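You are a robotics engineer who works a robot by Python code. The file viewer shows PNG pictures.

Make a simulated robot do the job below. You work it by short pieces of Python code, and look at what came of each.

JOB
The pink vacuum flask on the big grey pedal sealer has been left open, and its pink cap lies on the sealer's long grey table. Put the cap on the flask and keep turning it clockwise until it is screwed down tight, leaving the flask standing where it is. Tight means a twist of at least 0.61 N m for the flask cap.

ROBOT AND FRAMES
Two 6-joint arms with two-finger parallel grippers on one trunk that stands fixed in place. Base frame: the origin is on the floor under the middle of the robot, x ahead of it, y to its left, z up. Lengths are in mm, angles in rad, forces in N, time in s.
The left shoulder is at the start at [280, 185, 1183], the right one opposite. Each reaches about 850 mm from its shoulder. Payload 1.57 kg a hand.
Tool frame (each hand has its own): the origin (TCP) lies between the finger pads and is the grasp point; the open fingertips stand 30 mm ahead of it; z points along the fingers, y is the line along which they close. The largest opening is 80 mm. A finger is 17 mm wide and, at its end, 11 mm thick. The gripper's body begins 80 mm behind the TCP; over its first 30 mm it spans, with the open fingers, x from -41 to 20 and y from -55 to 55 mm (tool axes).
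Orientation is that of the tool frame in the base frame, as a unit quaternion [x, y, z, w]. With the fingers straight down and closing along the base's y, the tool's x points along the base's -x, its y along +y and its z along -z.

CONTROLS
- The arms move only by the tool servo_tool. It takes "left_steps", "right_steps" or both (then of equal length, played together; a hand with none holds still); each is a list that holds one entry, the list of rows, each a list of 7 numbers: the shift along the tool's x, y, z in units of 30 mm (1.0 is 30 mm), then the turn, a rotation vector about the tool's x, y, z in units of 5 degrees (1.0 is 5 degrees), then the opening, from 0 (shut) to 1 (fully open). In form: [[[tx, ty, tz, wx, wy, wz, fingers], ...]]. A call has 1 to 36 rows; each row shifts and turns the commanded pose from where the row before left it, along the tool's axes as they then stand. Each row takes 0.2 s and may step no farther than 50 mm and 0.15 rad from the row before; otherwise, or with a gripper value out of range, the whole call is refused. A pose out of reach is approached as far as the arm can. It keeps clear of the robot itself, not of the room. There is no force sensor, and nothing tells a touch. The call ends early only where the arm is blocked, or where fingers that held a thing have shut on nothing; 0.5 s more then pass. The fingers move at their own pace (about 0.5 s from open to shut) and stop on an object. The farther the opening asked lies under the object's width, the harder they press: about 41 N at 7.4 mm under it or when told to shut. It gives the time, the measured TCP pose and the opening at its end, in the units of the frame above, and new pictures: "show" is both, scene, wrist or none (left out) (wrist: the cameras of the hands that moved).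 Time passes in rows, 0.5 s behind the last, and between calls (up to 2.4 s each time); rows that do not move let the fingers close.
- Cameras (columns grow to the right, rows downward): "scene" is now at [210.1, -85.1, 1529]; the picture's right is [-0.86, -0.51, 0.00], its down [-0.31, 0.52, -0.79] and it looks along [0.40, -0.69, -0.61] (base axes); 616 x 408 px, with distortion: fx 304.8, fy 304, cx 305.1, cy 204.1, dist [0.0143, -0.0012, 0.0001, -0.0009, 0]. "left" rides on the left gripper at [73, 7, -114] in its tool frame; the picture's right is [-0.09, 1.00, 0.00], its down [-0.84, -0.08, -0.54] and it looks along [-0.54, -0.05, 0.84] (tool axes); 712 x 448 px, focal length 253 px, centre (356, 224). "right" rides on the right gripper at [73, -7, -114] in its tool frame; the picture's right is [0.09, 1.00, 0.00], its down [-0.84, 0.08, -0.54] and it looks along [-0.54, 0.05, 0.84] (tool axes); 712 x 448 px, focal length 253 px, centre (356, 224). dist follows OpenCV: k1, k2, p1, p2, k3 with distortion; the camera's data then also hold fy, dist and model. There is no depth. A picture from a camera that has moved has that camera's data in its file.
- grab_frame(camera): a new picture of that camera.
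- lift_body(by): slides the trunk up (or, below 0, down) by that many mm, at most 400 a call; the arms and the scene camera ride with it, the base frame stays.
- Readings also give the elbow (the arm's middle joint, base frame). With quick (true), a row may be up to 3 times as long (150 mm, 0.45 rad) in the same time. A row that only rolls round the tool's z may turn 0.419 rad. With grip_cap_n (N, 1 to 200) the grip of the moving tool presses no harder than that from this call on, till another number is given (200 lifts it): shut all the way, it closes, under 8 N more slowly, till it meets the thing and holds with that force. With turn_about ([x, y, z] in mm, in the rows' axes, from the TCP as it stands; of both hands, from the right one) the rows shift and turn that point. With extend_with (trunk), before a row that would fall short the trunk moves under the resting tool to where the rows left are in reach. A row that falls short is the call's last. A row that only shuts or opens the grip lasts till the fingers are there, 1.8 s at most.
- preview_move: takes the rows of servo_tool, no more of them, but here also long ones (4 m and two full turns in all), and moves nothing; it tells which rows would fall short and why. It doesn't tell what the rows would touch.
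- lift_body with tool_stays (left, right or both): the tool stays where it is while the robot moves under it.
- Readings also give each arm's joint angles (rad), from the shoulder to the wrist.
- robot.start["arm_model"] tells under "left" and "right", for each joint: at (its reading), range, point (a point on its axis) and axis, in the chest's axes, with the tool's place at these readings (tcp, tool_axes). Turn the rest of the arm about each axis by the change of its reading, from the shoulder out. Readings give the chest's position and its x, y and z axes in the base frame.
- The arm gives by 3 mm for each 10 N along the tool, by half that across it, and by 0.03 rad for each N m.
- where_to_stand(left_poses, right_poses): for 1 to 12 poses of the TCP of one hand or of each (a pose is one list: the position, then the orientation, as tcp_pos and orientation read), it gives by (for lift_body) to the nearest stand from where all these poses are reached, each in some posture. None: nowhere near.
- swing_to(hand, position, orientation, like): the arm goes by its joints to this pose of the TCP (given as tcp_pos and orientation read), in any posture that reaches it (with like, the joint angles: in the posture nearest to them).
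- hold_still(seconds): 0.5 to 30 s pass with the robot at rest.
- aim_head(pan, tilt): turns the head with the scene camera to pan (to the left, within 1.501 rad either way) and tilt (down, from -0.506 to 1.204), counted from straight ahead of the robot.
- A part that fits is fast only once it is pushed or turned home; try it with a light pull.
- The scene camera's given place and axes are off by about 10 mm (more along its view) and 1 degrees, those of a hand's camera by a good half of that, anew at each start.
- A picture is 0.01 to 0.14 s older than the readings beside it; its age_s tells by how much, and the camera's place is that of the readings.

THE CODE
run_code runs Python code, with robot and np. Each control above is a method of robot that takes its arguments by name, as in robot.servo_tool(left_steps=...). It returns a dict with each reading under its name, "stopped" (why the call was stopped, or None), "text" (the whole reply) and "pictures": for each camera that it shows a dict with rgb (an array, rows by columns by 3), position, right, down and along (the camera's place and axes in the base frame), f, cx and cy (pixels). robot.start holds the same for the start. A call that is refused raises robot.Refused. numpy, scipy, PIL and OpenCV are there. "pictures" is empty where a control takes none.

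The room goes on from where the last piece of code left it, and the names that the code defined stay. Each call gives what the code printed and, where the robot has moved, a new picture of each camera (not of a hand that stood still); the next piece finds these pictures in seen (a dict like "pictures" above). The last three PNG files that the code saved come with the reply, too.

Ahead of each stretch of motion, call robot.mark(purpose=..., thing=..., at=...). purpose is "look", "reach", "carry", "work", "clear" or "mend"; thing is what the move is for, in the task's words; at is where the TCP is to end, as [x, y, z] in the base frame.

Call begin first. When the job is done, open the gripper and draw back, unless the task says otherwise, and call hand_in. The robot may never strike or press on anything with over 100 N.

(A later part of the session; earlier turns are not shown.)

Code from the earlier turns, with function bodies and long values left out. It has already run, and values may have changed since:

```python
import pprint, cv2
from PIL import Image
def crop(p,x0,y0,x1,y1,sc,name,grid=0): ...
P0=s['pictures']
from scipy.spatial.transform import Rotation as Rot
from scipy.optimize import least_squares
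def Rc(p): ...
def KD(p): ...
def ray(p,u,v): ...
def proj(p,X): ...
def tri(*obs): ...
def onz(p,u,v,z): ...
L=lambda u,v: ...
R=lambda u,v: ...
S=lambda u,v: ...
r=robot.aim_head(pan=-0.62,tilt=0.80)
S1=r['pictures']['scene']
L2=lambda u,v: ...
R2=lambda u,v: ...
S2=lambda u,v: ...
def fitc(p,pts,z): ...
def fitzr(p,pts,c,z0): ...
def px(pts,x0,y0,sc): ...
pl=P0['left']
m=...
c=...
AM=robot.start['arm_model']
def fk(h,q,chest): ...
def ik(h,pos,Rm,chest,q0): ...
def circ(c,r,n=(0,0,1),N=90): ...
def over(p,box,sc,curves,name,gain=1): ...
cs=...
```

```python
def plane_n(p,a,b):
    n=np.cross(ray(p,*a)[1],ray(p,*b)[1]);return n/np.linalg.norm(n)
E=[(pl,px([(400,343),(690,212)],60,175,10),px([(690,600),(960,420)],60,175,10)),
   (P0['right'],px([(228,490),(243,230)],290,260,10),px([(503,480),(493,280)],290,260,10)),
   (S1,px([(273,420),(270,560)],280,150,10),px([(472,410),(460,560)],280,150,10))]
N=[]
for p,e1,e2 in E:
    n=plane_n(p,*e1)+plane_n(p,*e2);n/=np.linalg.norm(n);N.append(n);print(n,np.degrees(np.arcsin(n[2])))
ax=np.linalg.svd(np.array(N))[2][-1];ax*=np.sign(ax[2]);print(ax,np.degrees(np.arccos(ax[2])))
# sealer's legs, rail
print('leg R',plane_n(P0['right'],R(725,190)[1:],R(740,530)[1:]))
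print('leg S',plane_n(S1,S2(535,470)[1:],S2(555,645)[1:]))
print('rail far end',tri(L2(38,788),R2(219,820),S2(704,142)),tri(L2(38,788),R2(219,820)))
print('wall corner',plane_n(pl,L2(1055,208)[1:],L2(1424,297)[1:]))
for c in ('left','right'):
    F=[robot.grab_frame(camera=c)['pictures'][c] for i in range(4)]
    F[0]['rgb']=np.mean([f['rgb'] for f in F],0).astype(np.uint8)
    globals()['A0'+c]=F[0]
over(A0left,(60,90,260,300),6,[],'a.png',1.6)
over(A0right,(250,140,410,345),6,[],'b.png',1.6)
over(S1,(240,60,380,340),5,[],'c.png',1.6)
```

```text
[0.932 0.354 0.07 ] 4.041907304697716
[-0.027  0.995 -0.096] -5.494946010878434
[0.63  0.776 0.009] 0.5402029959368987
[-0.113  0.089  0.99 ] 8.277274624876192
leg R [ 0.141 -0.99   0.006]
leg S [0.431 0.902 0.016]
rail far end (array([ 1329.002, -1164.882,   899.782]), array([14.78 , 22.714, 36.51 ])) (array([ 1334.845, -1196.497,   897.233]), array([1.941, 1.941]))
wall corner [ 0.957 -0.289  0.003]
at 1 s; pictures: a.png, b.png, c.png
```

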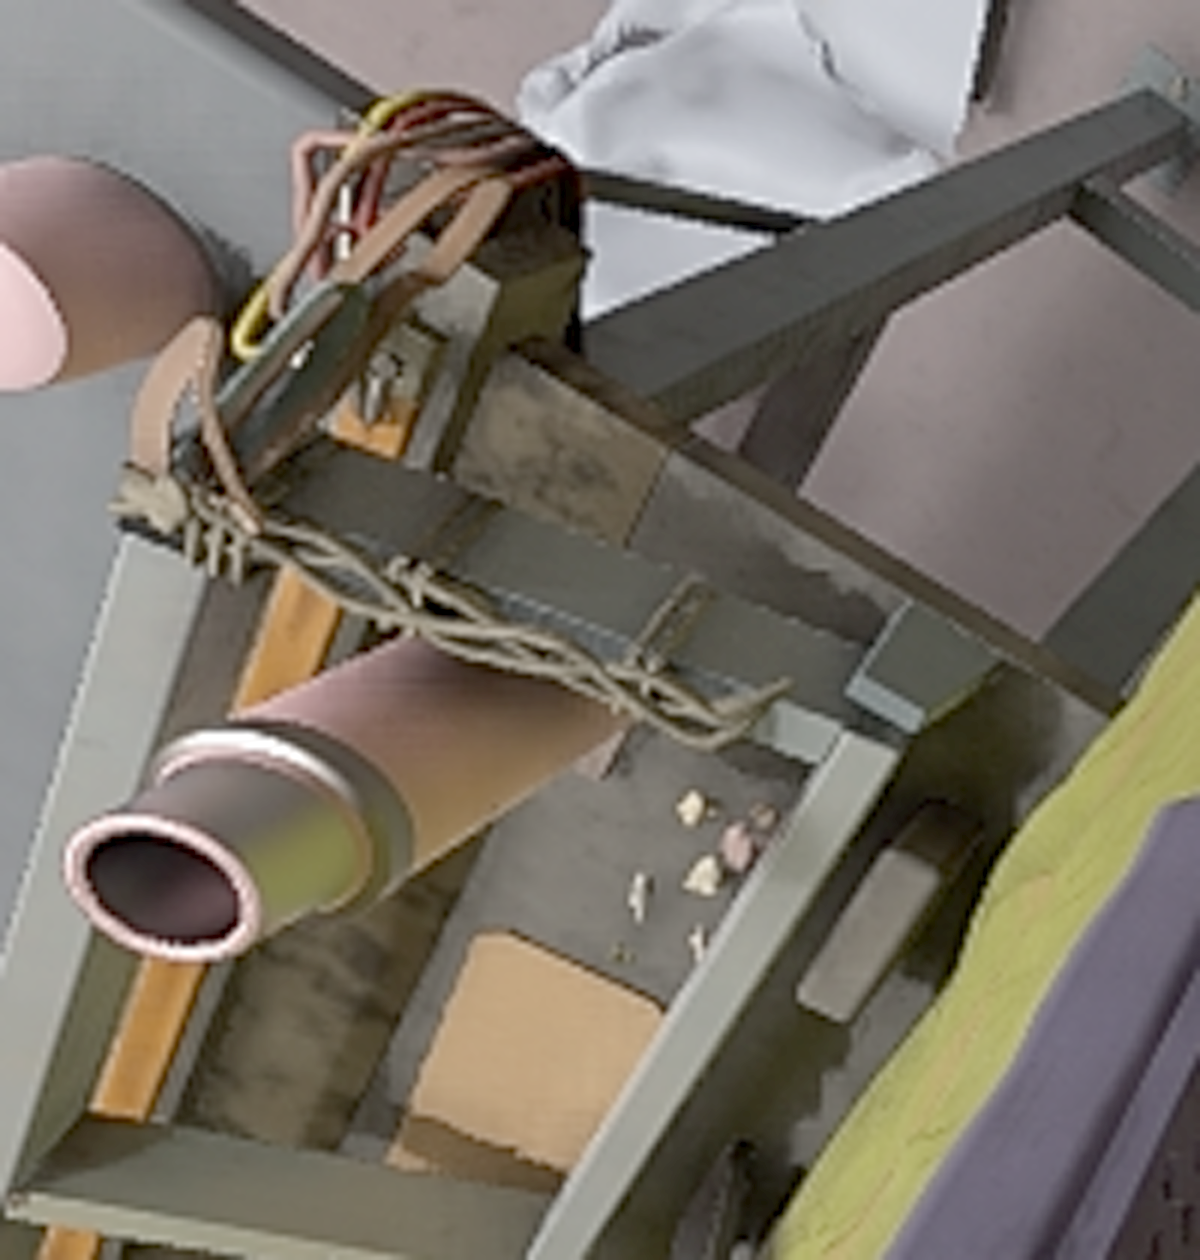

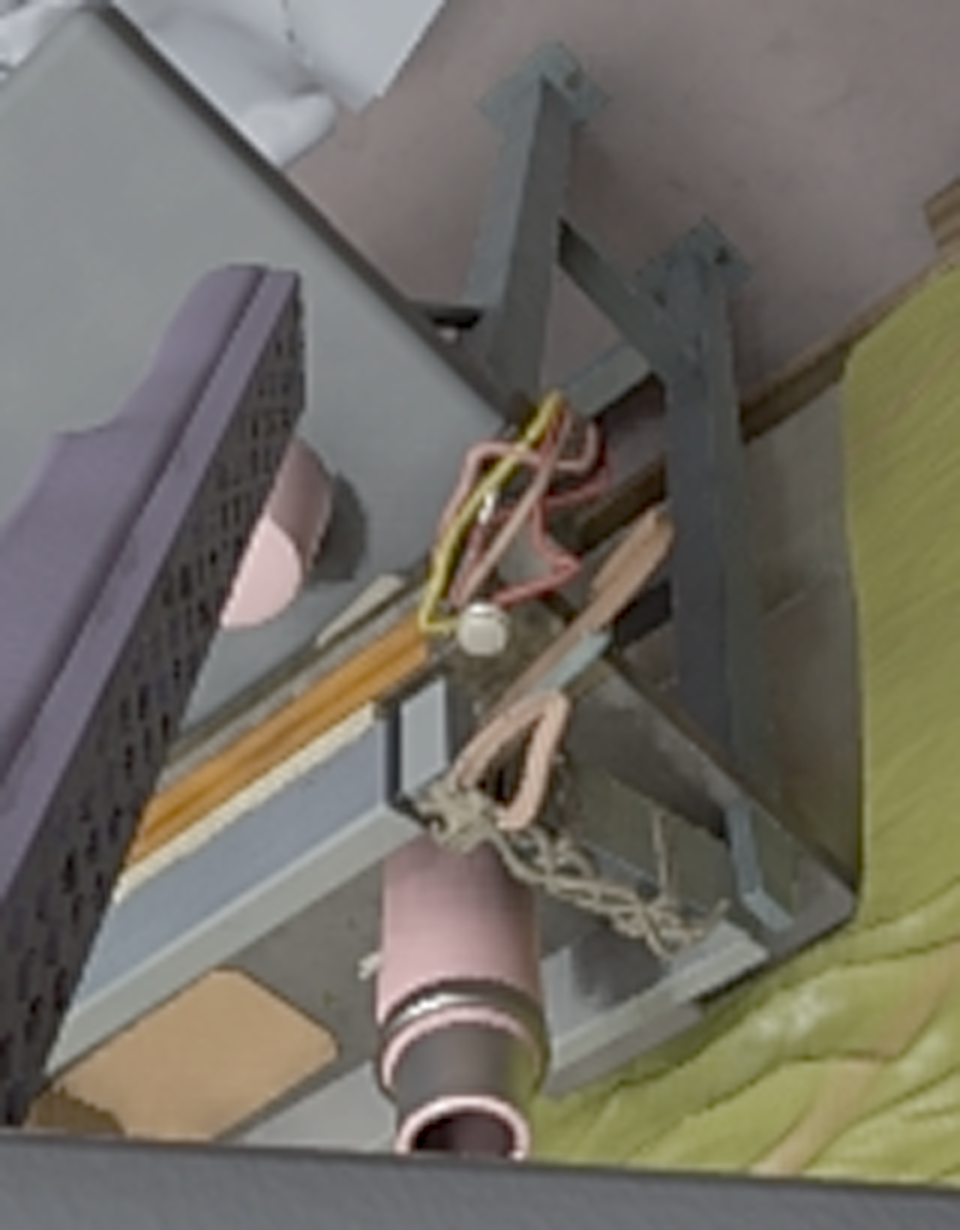

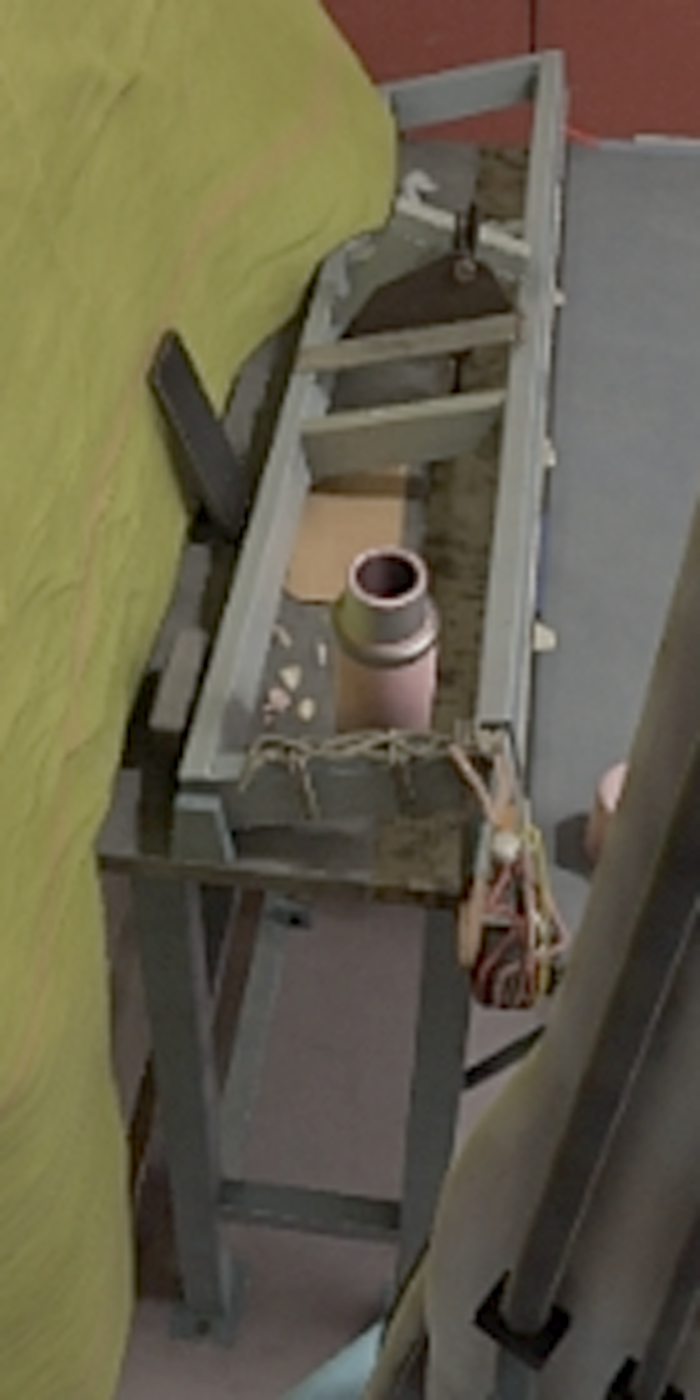

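```python
U=np.array([.705,-.709,0]);V=np.array([.709,.705,0]);O=np.array([661.6,-518.2,0]);Z=np.array([0,0,1.])
uvz=lambda X:np.stack([(X-O)@U,(X-O)@V,(X-O)@Z],-1)
nrm=lambda v:np.array(v,float)/np.linalg.norm(v)
def pose(r,h): return np.array(r[h+'_tcp_pos'],float),Rot.from_quat(r[h+'_orientation']).as_matrix()
def rows_from(poses,p0,R0,g):
    out=[];g=np.broadcast_to(g,len(poses))
    for (p,Rm),gi in zip(poses,g):
        out.append([*map(float,R0.T@(p-p0)/30),*map(float,np.degrees(Rot.from_matrix(R0.T@Rm).as_rotvec())/5),float(gi)]);p0,R0=p,Rm
    return out
ease=lambda n:(1-np.cos(np.pi*np.arange(1,n+1)/n))/2
def line(p0,R0,p1,R1,n):
    w=Rot.from_matrix(R0.T@R1).as_rotvec()
    return [(p0+(p1-p0)*s,R0@Rot.from_rotvec(w*s).as_matrix()) for s in ease(n)]
mouth=np.array([733.4,-481.6,961.3]);AX=nrm(ax)
def left_pose(G,AX,pitch,back):
    d=nrm([G[0]-281,G[1]-185,0]);z=d*np.cos(pitch)-Z*np.sin(pitch)
    y=nrm(np.cross(z,-AX));x=np.cross(y,z)
    return G-z*back,np.array([x,y,z]).T
G=mouth-AX*63
ch0=np.array(robot.start['chest position'])
for D in (100,130,160):
    ch=ch0-Z*D
    for back in (8,100):
        p,Rm=left_pose(G,AX,np.radians(13),back);q,e=ik('left',p,Rm,ch,[-.97,1,0,1,0,-.3,0]);print(D,back,p,q,round(e,2))
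D=130
p,Rm=left_pose(G,AX,np.radians(13),105);qL1,e=ik('left',p+Z*D,Rm,ch0,[-.97,1,0,1,0,-.3,0])
q0=np.array(robot.start['left_joint angles']);n=22
PL=[]
for s in ease(n):
    q=q0+(qL1-q0)*s; s1=1-(1-s)**1.7; q[0]=q0[0]+(qL1[0]-q0[0])*s1
    a,b,pts=fk('left',q,ch0);b=Rot.from_matrix(b).as_matrix();PL.append((a,b))
    tips=np.array([a+b@np.array(t) for t in ([0,51,30],[0,-51,30],[-41,55,-80],[95,7,-114])])
    print(a.round(),uvz(tips)[:,1].max().round(),uvz(a).round(),q[5].round(2))
Rcap=np.array([-V,np.cross(-Z,-V),-Z]).T;Rcap=Rot.from_matrix(Rcap).as_matrix()
capT=np.array([600.5,-574.5,832.4])
PR=line(*pose(r,'right'),capT+Z*(85+D),Rcap,n)
rl=rows_from(PL,*pose(r,'left'),1);rr=rows_from(PR,*pose(r,'right'),1)
print(np.abs(np.linalg.norm(np.array(rl)[:,3:6],axis=1)).max()*5/57.3)
print(robot.preview_move(left_steps=[rl],right_steps=[rr])['text'])
```

```text
100 8 [ 736.148 -480.749  900.756] [-0.971  1.432  0.     0.766 -0.001 -0.4   -0.046] 0.0
100 100 [ 685.556 -406.748  921.451] [-0.971  1.109  0.     1.461 -0.001 -0.773 -0.046] 0.0
130 8 [ 736.148 -480.749  900.756] [-0.971  1.352  0.     0.833 -0.001 -0.387 -0.046] 0.0
130 100 [ 685.556 -406.748  921.451] [-0.971  1.037  0.     1.493 -0.001 -0.732 -0.046] 0.0
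160 8 [ 736.148 -480.749  900.756] [-0.971  1.28   0.     0.879 -0.001 -0.361 -0.046] 0.0
160 100 [ 685.556 -406.748  921.451] [-0.971  0.968  0.     1.514 -0.001 -0.684 -0.046] 0.0
[ 610.  -38. 1176.] 370.0 [-377.  302. 1176.] 1.13
[ 614.  -45. 1172.] 367.0 [-369.  299. 1172.] 1.1
[ 620.  -58. 1166.] 363.0 [-356.  295. 1166.] 1.05
[ 628.  -75. 1159.] 356.0 [-338.  289. 1159.] 0.99
[ 637.  -96. 1150.] 347.0 [-316.  280. 1150.] 0.91
[ 647. -121. 1139.] 336.0 [-292.  270. 1139.] 0.81
[ 656. -150. 1129.] 323.0 [-265.  256. 1129.] 0.7
[ 665. -180. 1118.] 307.0 [-237.  241. 1118.] 0.59
[ 672. -212. 1107.] 289.0 [-210.  223. 1107.] 0.46
[ 677. -244. 1097.] 270.0 [-183.  205. 1097.] 0.33
[ 681. -274. 1089.] 251.0 [-159.  186. 1089.] 0.2
[ 683. -303. 1081.] 233.0 [-138.  167. 1081.] 0.06
[ 684. -328. 1074.] 216.0 [-119.  150. 1074.] -0.07
[ 684. -349. 1069.] 201.0 [-104.  135. 1069.] -0.2
[ 683. -366. 1064.] 189.0 [ -93.  123. 1064.] -0.31
[ 683. -379. 1061.] 179.0 [ -84.  113. 1061.] -0.42
[ 682. -389. 1058.] 171.0 [ -77.  106. 1058.] -0.52
[ 682. -395. 1056.] 166.0 [ -73.  101. 1056.] -0.6
[ 682. -399. 1054.] 163.0 [ -70.   98. 1054.] -0.66
[ 682. -401. 1053.] 162.0 [ -68.   97. 1053.] -0.71
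[ 683. -402. 1053.] 161.0 [ -67.   97. 1053.] -0.74
[ 683. -403. 1053.] 161.0 [ -67.   96. 1053.] -0.75
0.11952360407457222
every row is in reach
at 1 s; pictures: scene
```

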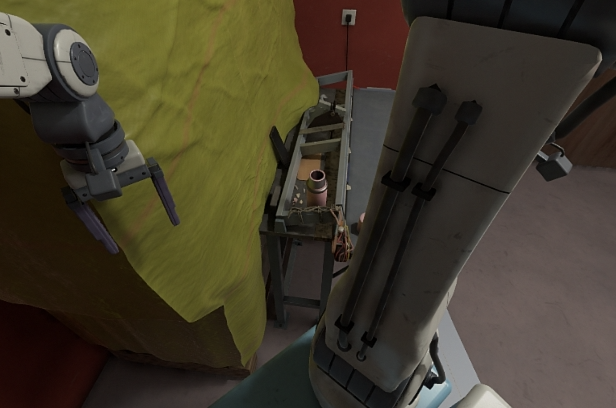

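```python
sc=np.array([(243,490),(290,440),(330,385),(365,310),(380,230),(392,180),(420,120),(440,50),(455,10)],float)
t=np.linspace(0,len(sc)-1,400);cur=np.c_[np.interp(t,range(len(sc)),sc[:,0]),np.interp(t,range(len(sc)),sc[:,1])]
for a in [(800,440),(750,480),(700,520),(650,562),(600,607),(545,655)]:
    res=[tri(L2(*a),S2(*b)) for b in cur];i=int(np.argmin([x[1][0] for x in res]));print(a,cur[i],uvz(res[i][0]),res[i][1])
for a in [(673,213),(560,320),(440,500),(340,630)]:
    print(a,[uvz(onz(*L2(*a),z)).round() for z in (1100,900,700)])
over(A0left,(150,80,500,350),4,[],'a.png',1)
over(S1,(80,0,330,330),4,[],'b.png',1.3)
over(A0right,(340,170,712,448),4,[],'c.png',1)
```

```text
(800, 440) [261.847 469.95 ] [-387.849  334.223 1149.872] [0.035 0.035]
(750, 480) [280.694 449.9  ] [-362.497  335.976 1143.797] [0.195 0.195]
(700, 520) [300.526 425.526] [-336.849  333.266 1145.031] [0.231 0.231]
(650, 562) [318.17  401.266] [-311.748  329.284 1149.753] [0.184 0.184]
(600, 607) [335.088 374.098] [-285.08   325.199 1156.918] [0.212 0.212]
(545, 655) [346.316 350.038] [-274.864  313.169 1177.763] [0.137 0.137]
(673, 213) [array([-408.,  263., 1100.]), array([-378.,  269.,  900.]), array([-347.,  276.,  700.])]
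(560, 320) [array([-350.,  252., 1100.]), array([-259.,  248.,  900.]), array([-168.,  243.,  700.])]
(440, 500) [array([-236.,  254., 1100.]), array([-26., 251., 900.]), array([184., 248., 700.])]
(340, 630) [array([-107.,  249., 1100.]), array([238., 241., 900.]), array([584., 234., 700.])]
at 1 s; pictures: a.png, b.png, c.png
```

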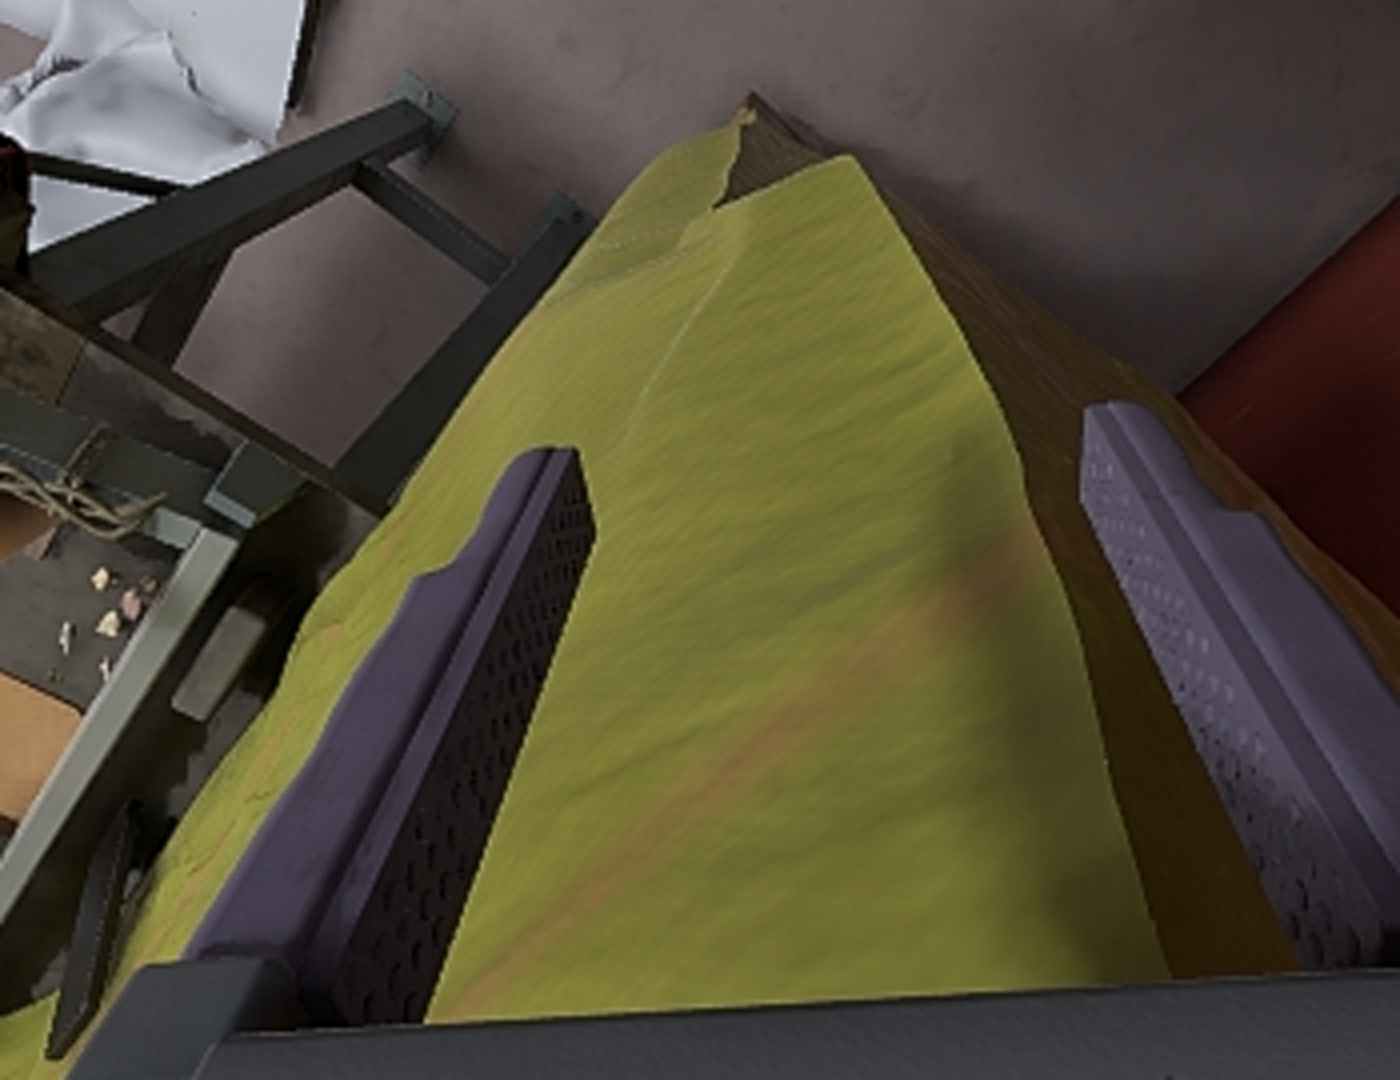

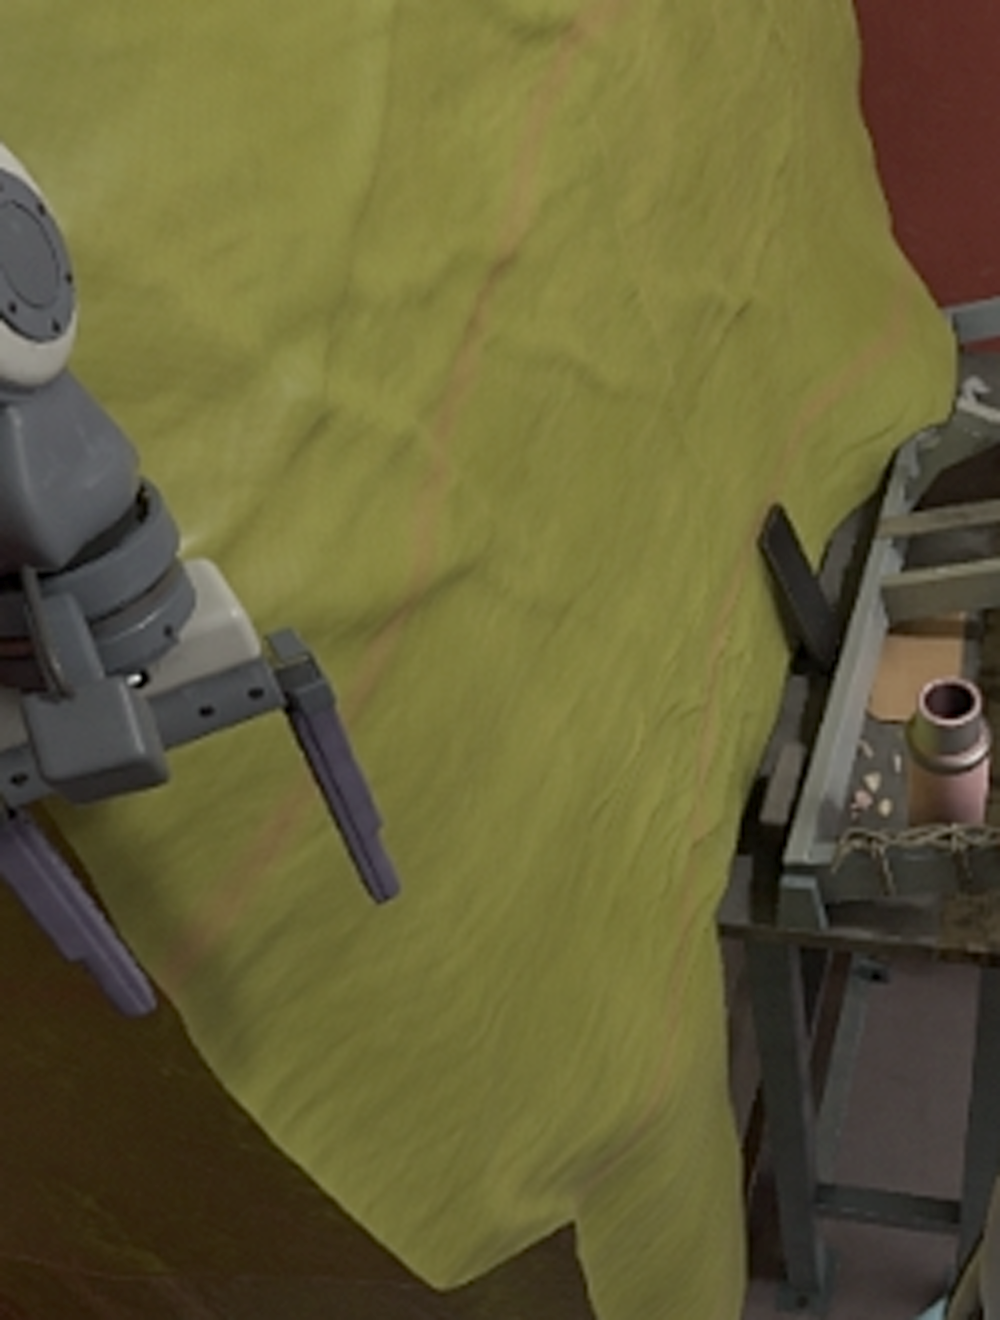

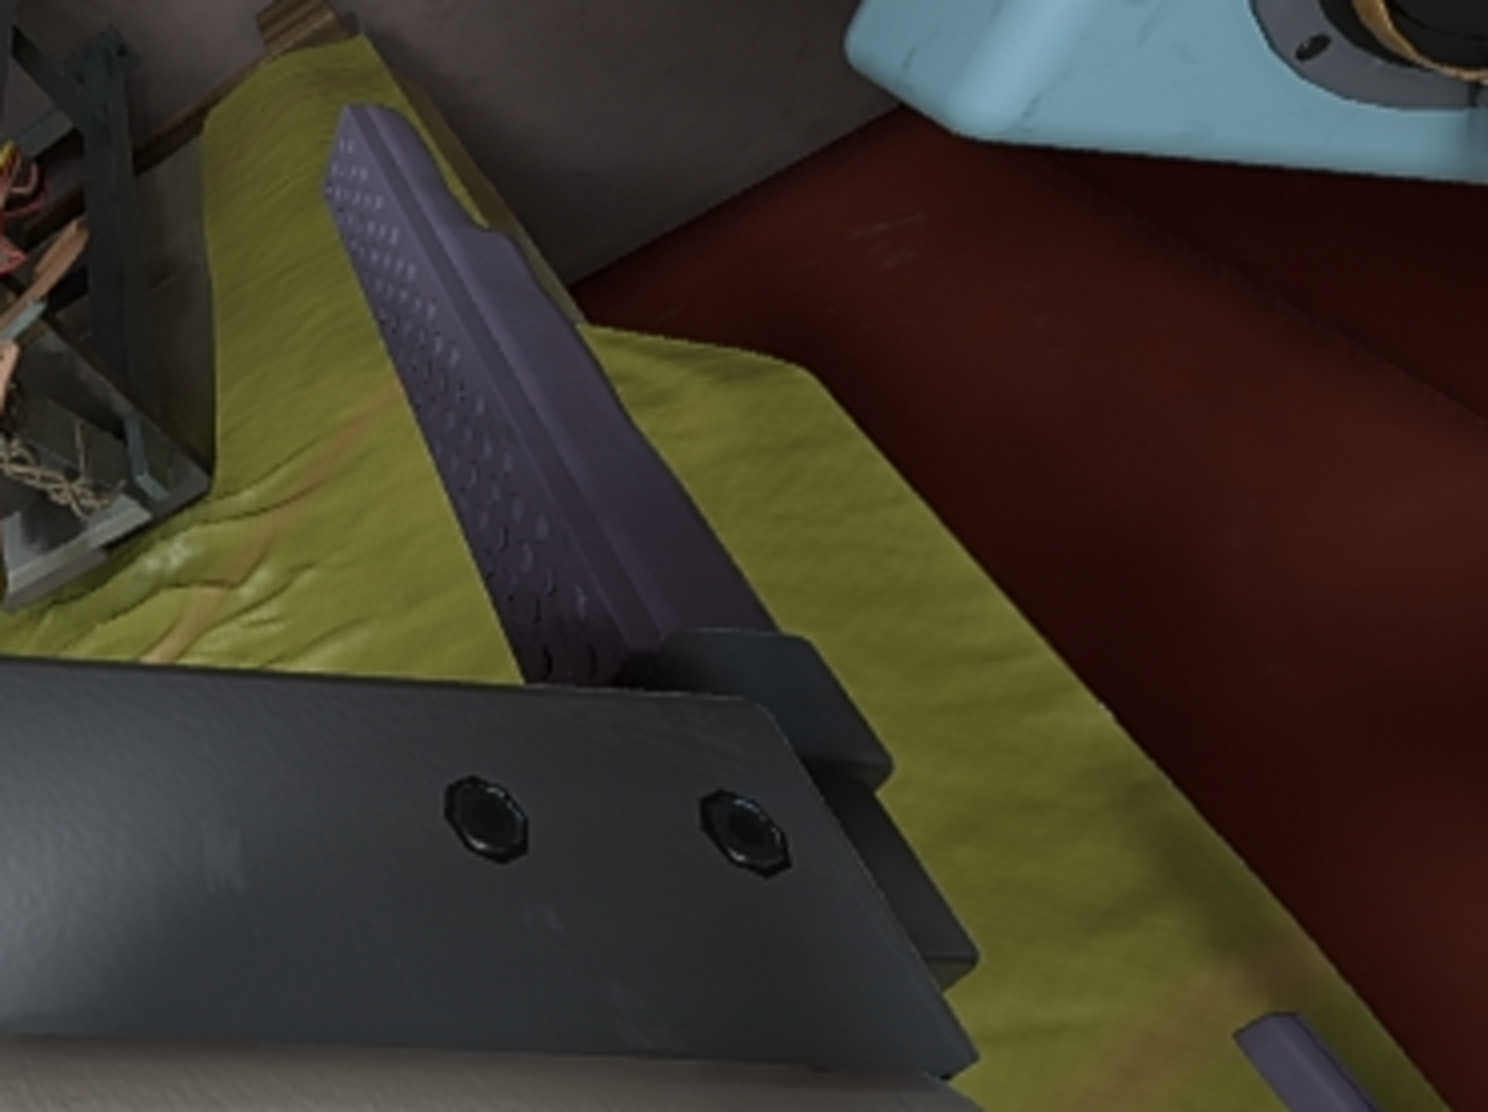

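```python
PL=[]
for s in ease(n):
    q=q0+(qL1-q0)*s**1.15; s1=1-(1-s)**3; q[0]=q0[0]+(qL1[0]-q0[0])*s1
    a,b,pts=fk('left',q,ch0);b=Rot.from_matrix(b).as_matrix();PL.append((a,b))
print(np.array([uvz(a) for a,b in PL[:10]]).round())
rl=rows_from(PL,*pose(r,'left'),1)
pv=robot.preview_move(left_steps=[rl],right_steps=[rr])['text'];print(pv)
LOG=[dict(r=robot.start,left=A0left,right=A0right,scene=S1)]
def avg(c,k=4):
    F=[robot.grab_frame(camera=c)['pictures'][c] for i in range(k)]
    F[0]['rgb']=np.mean([f['rgb'] for f in F],0).round().astype(np.uint8);return F[0]
def log(r,cams=('left','right','scene')):
    LOG.append(dict(r=r,**{c:avg(c) for c in cams}));print(len(LOG)-1,r['text'])
if 'every row' in pv:
    robot.mark(purpose="reach",thing="pink cap (right hand) and pink vacuum flask (left hand)",at=[float(x) for x in PR[-1][0]])
    r=robot.servo_tool(left_steps=[rl],right_steps=[rr]);log(r)
    print(PL[-1][0],Rot.from_matrix(PL[-1][1]).as_quat(),PR[-1][0],Rot.from_matrix(PR[-1][1]).as_quat())
```

```text
[[-378.  301. 1176.]
 [-373.  295. 1174.]
 [-363.  286. 1170.]
 [-348.  273. 1164.]
 [-330.  258. 1157.]
 [-308.  240. 1147.]
 [-284.  221. 1137.]
 [-259.  201. 1126.]
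 [-232.  181. 1115.]
 [-206.  163. 1105.]]
every row is in reach
1 time_s: 6.2
left_tcp_pos: [682.3, -403.4, 1053.6]
left_orientation: [0.381, 0.683, -0.277, 0.558]
left_gripper_width: 80.0
left_joint angles: [-0.972, 1.023, 0.0, 1.515, 0.003, -0.742, -0.051]
left_elbow: [448.8, -61.4, 1322.1]
right_tcp_pos: [599.2, -574.1, 1047.7]
right_orientation: [-0.38, 0.925, -0.002, -0.001]
right_gripper_width: 80.1
right_joint angles: [0.881, 0.716, 0.0, 1.452, -0.003, 0.97, -1.662]
right_elbow: [432.9, -370.4, 1409.9]
left joints allow a turn about the tool's z of: [2.967, -2.967]
right joints allow a turn about the tool's z of: [4.538, -1.222]
trunk travel left (down, up): [-778.0, 212.0]
chest position: [281.0, -0.4, 1183.3]
chest axes: [[1.0, 0.0, -0.0001], [0.0, 1.0, 0.0001], [0.0001, -0.0001, 1.0]]
head pan, tilt: [-0.62, 0.798]
[ 682.806 -402.726 1052.576] [ 0.381  0.683 -0.278  0.557] [ 600.5 -574.5 1047.4] [-0.381  0.924  0.     0.   ]
at 6 s; pictures: scene, right, left
```

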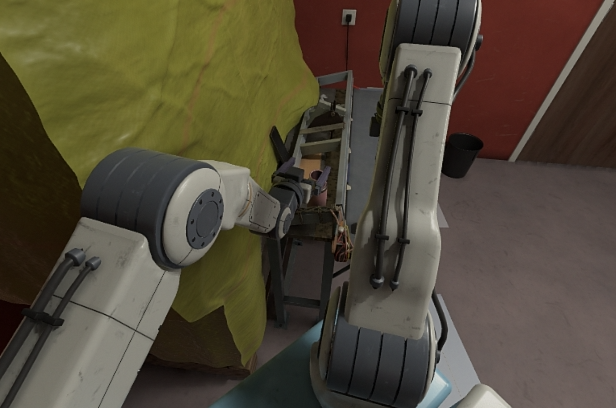

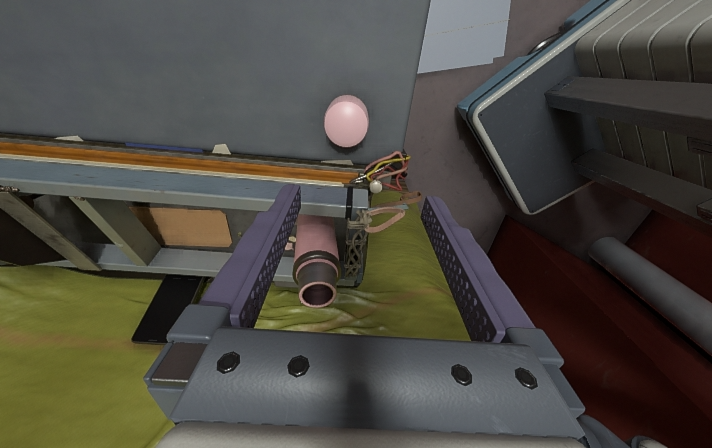

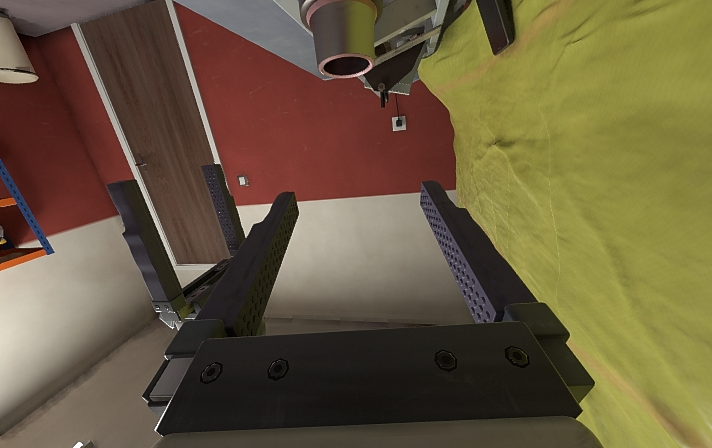

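```python
cmdL,cmdR=PL[-1],PR[-1]
over(LOG[1]['right'],(270,80,440,320),6,[],'a.png',1.3)
over(LOG[1]['left'],(280,0,440,140),7,[],'b.png',1.3)
over(LOG[1]['scene'],(230,130,370,260),7,[],'c.png',1.5)
print(tri((LOG[1]['right'],317,293),(LOG[1]['left'],346,66)))
print(tri((LOG[1]['right'],346,125),L(208,233)))
```

```text
(array([ 738.105, -483.046,  957.159]), array([1.911, 1.911]))
(array([ 604.163, -587.03 ,  821.686]), array([3.305, 3.305]))
at 6 s; pictures: a.png, b.png, c.png
```

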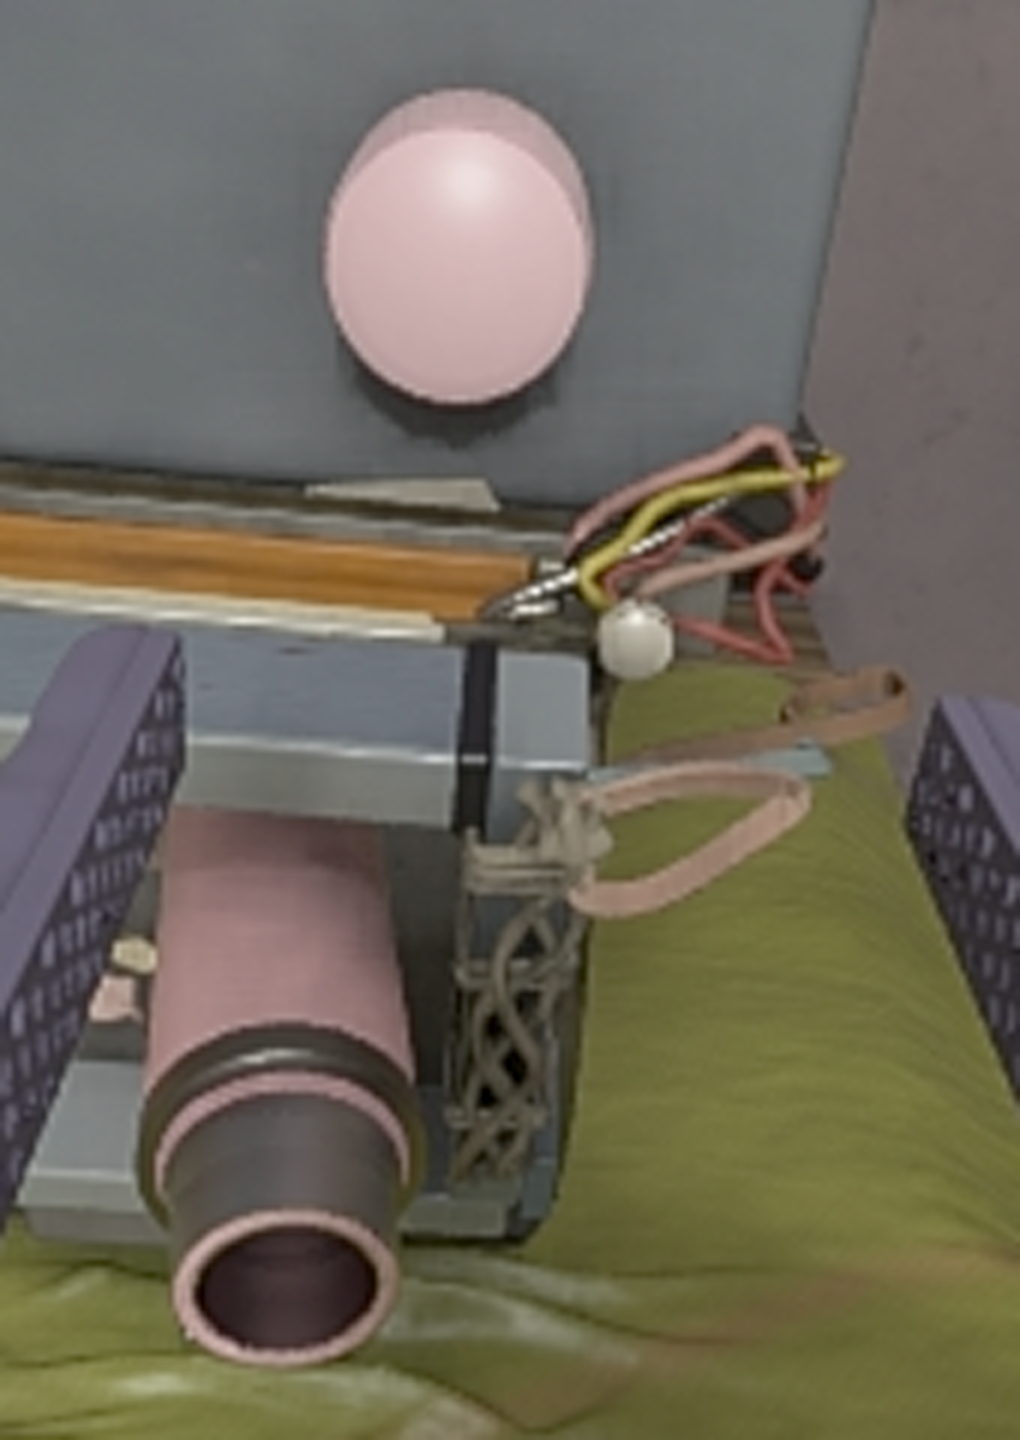

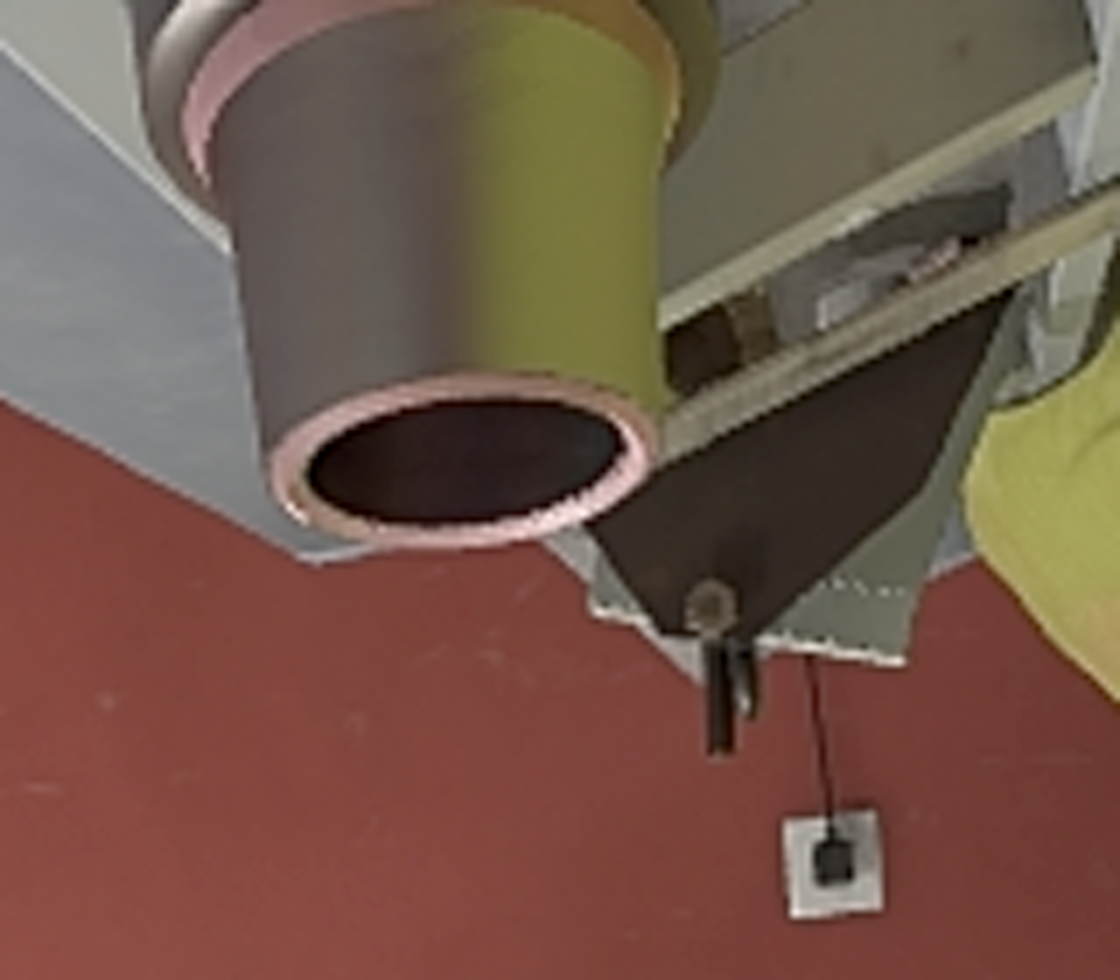

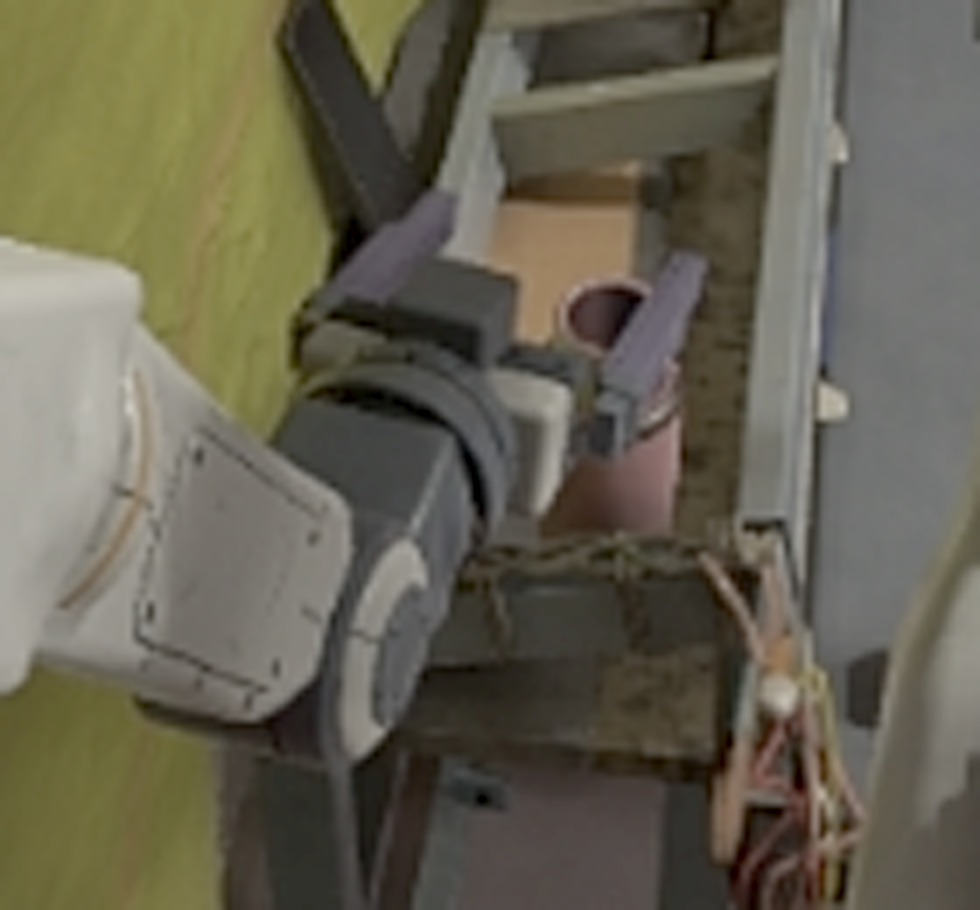

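```python
robot.mark(purpose="reach",thing="pink cap (right hand) and pink vacuum flask (left hand)",at=[600,-574,918])
r=robot.lift_body(by=-130);log(r)
over(LOG[2]['right'],(220,110,480,340),5,[],'a.png',1.3)
over(LOG[2]['left'],(220,0,490,320),4,[],'b.png',1.5)
```

```text
2 time_s: 8.5
left_tcp_pos: [681.7, -403.5, 924.3]
left_orientation: [0.381, 0.683, -0.277, 0.558]
left_gripper_width: 80.0
left_joint angles: [-0.972, 1.023, 0.0, 1.517, 0.005, -0.742, -0.051]
left_elbow: [447.4, -62.5, 1195.1]
right_tcp_pos: [599.6, -574.0, 919.0]
right_orientation: [-0.38, 0.925, -0.002, -0.001]
right_gripper_width: 80.1
right_joint angles: [0.883, 0.716, 0.0, 1.452, -0.003, 0.97, -1.662]
right_elbow: [433.6, -370.0, 1279.3]
trunk travel left (down, up): [-648.0, 342.0]
chest position: [280.6, 0.3, 1052.8]
chest axes: [[1.0, 0.0, -0.0001], [0.0, 1.0, 0.0001], [0.0001, -0.0001, 1.0]]
head pan, tilt: [-0.62, 0.798]
at 9 s; pictures: scene, right, left, a.png, b.png
```

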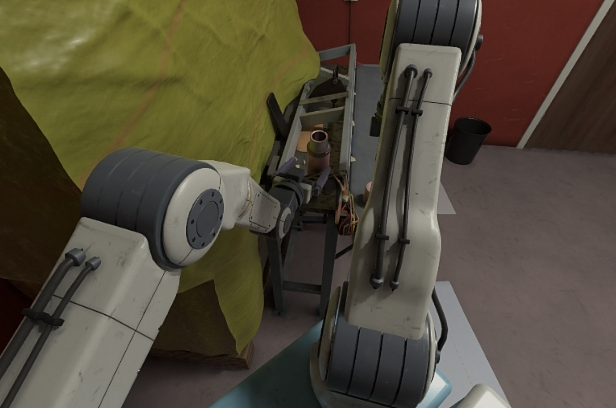

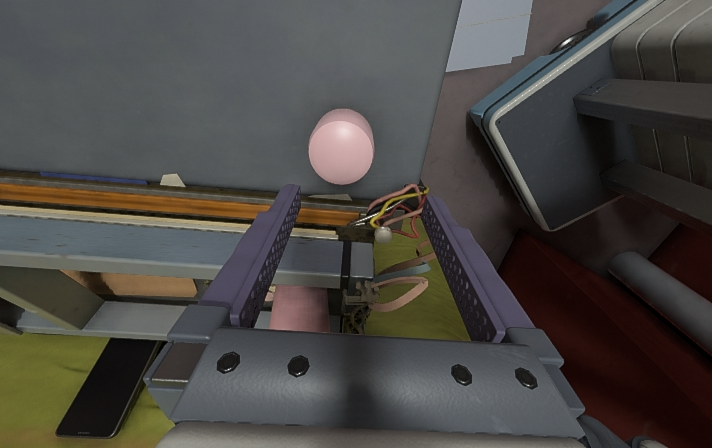

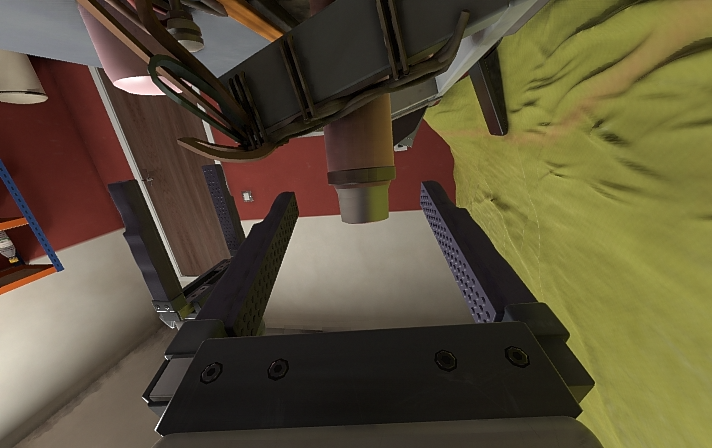

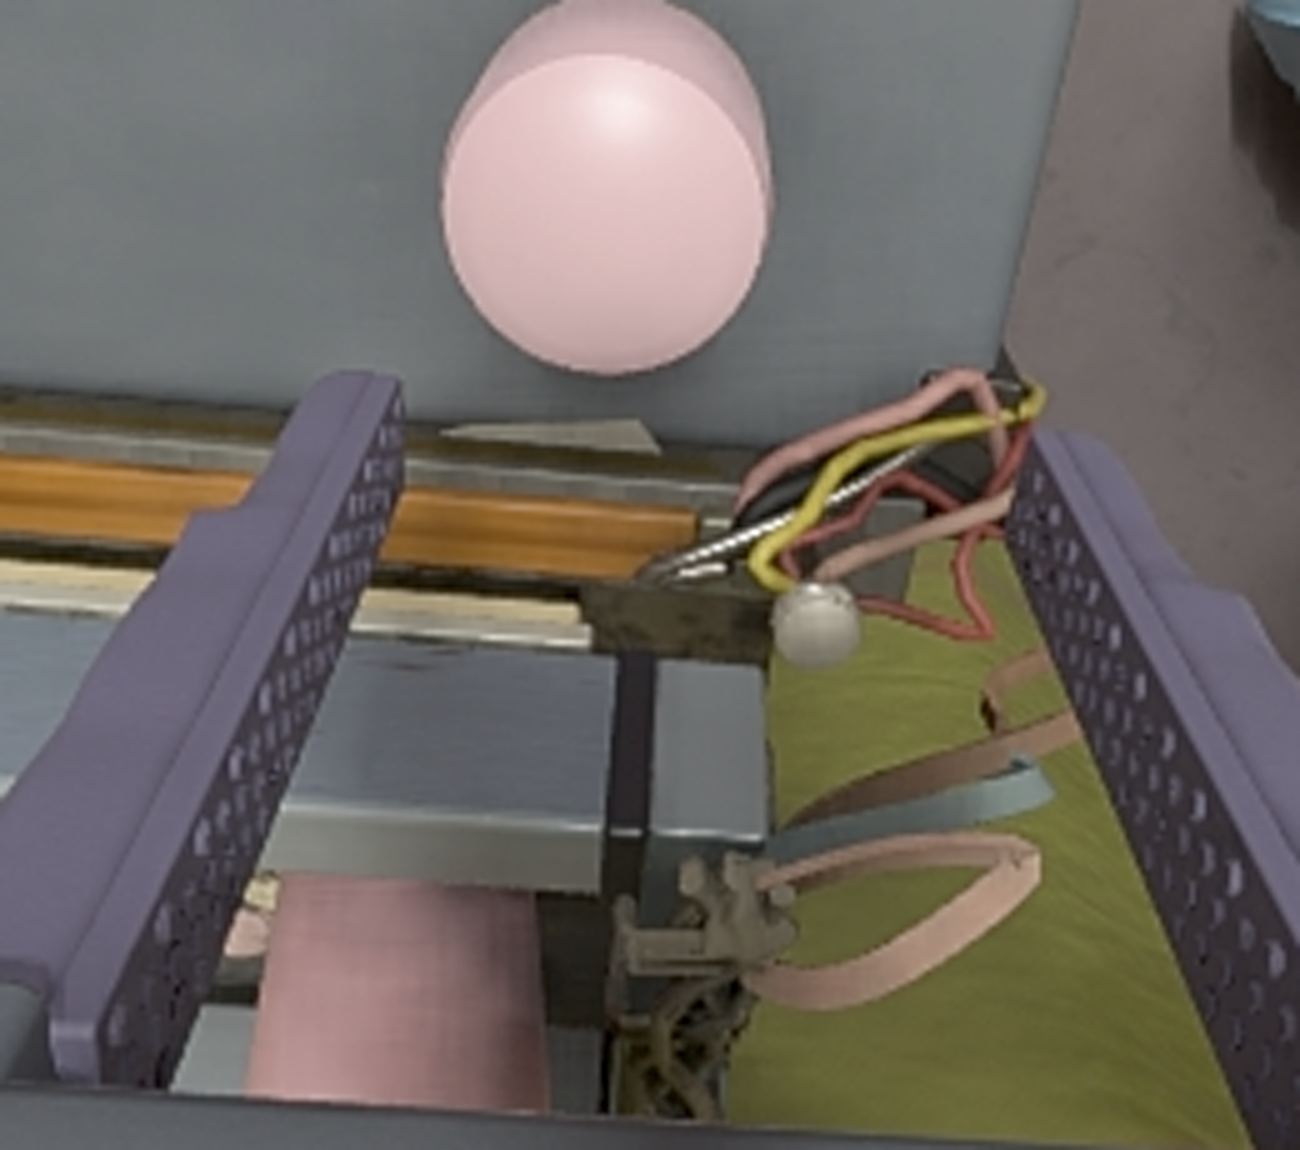

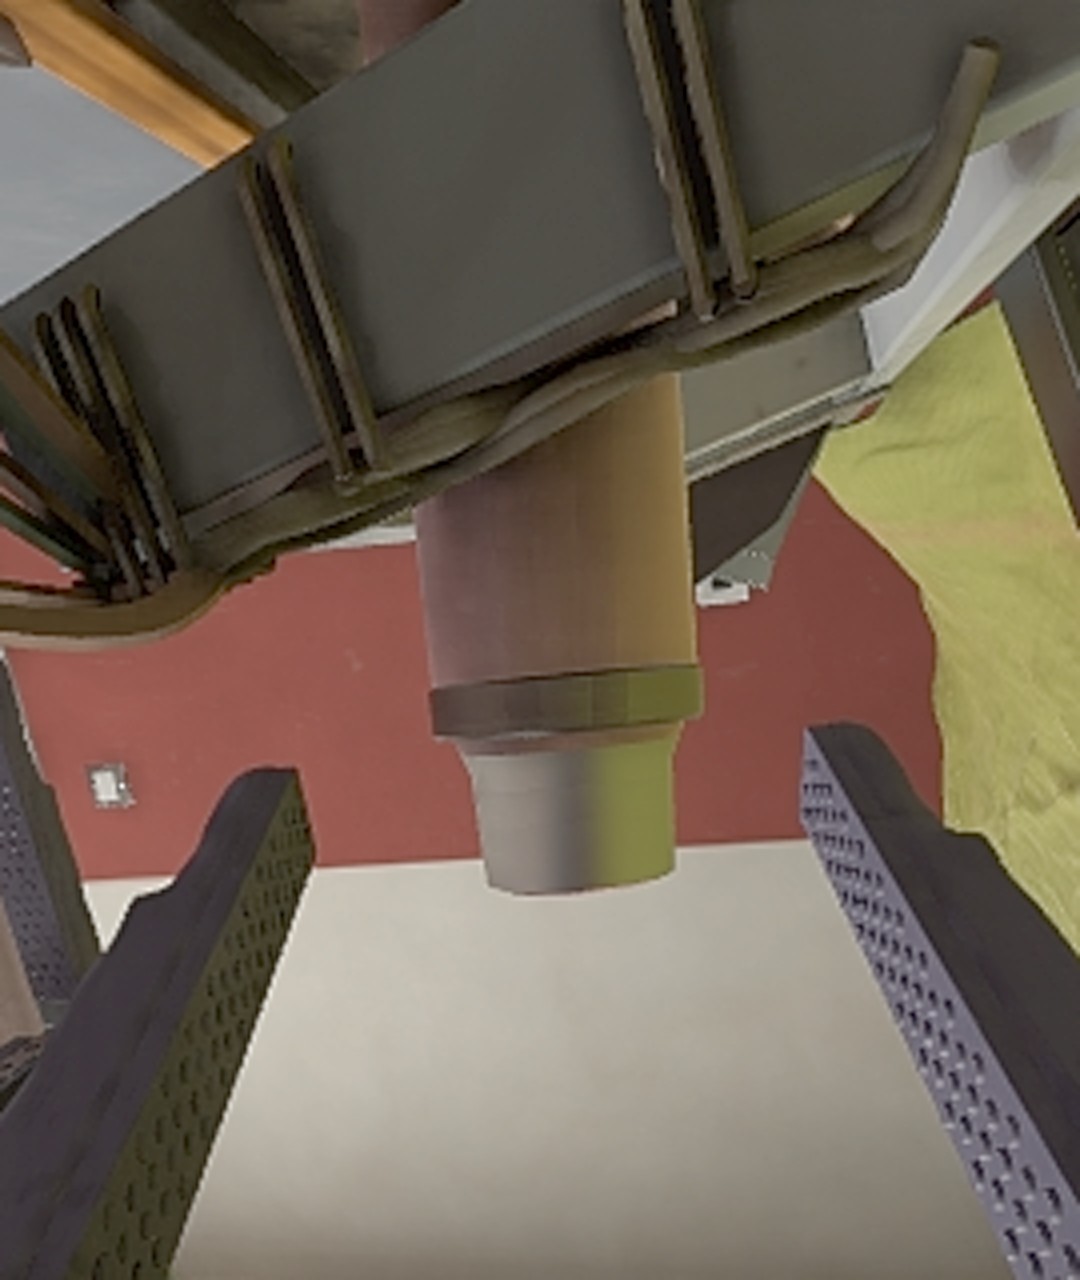

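```python
def tile(items,name,cols=2):
    ims=[]
    for p,box,sc,g in items:
        over(p,box,sc,[],'/tmp/t.bmp',g);ims.append(np.array(Image.open('/tmp/t.bmp')))
    Image.fromarray(np.vstack([np.hstack(ims[i:i+cols]) for i in range(0,len(ims),cols)])).save(name)
tile([(LOG[1]['right'],(270,170,320,220),10,1.5),(LOG[0]['right'],(405,180,455,230),10,1.5),(LOG[0]['left'],(265,180,315,230),10,1.5),(LOG[2]['left'],(405,170,455,220),10,1.5)],'a.png')
over(LOG[2]['left'],(70,0,290,260),5,[],'b.png',1.6)
tile([(LOG[1]['right'],(210,335,550,400),4,1.5),(LOG[0]['left'],(195,335,535,400),4,1.5)],'c.png',1)
```

```text
at 9 s; pictures: a.png, b.png, c.png
```

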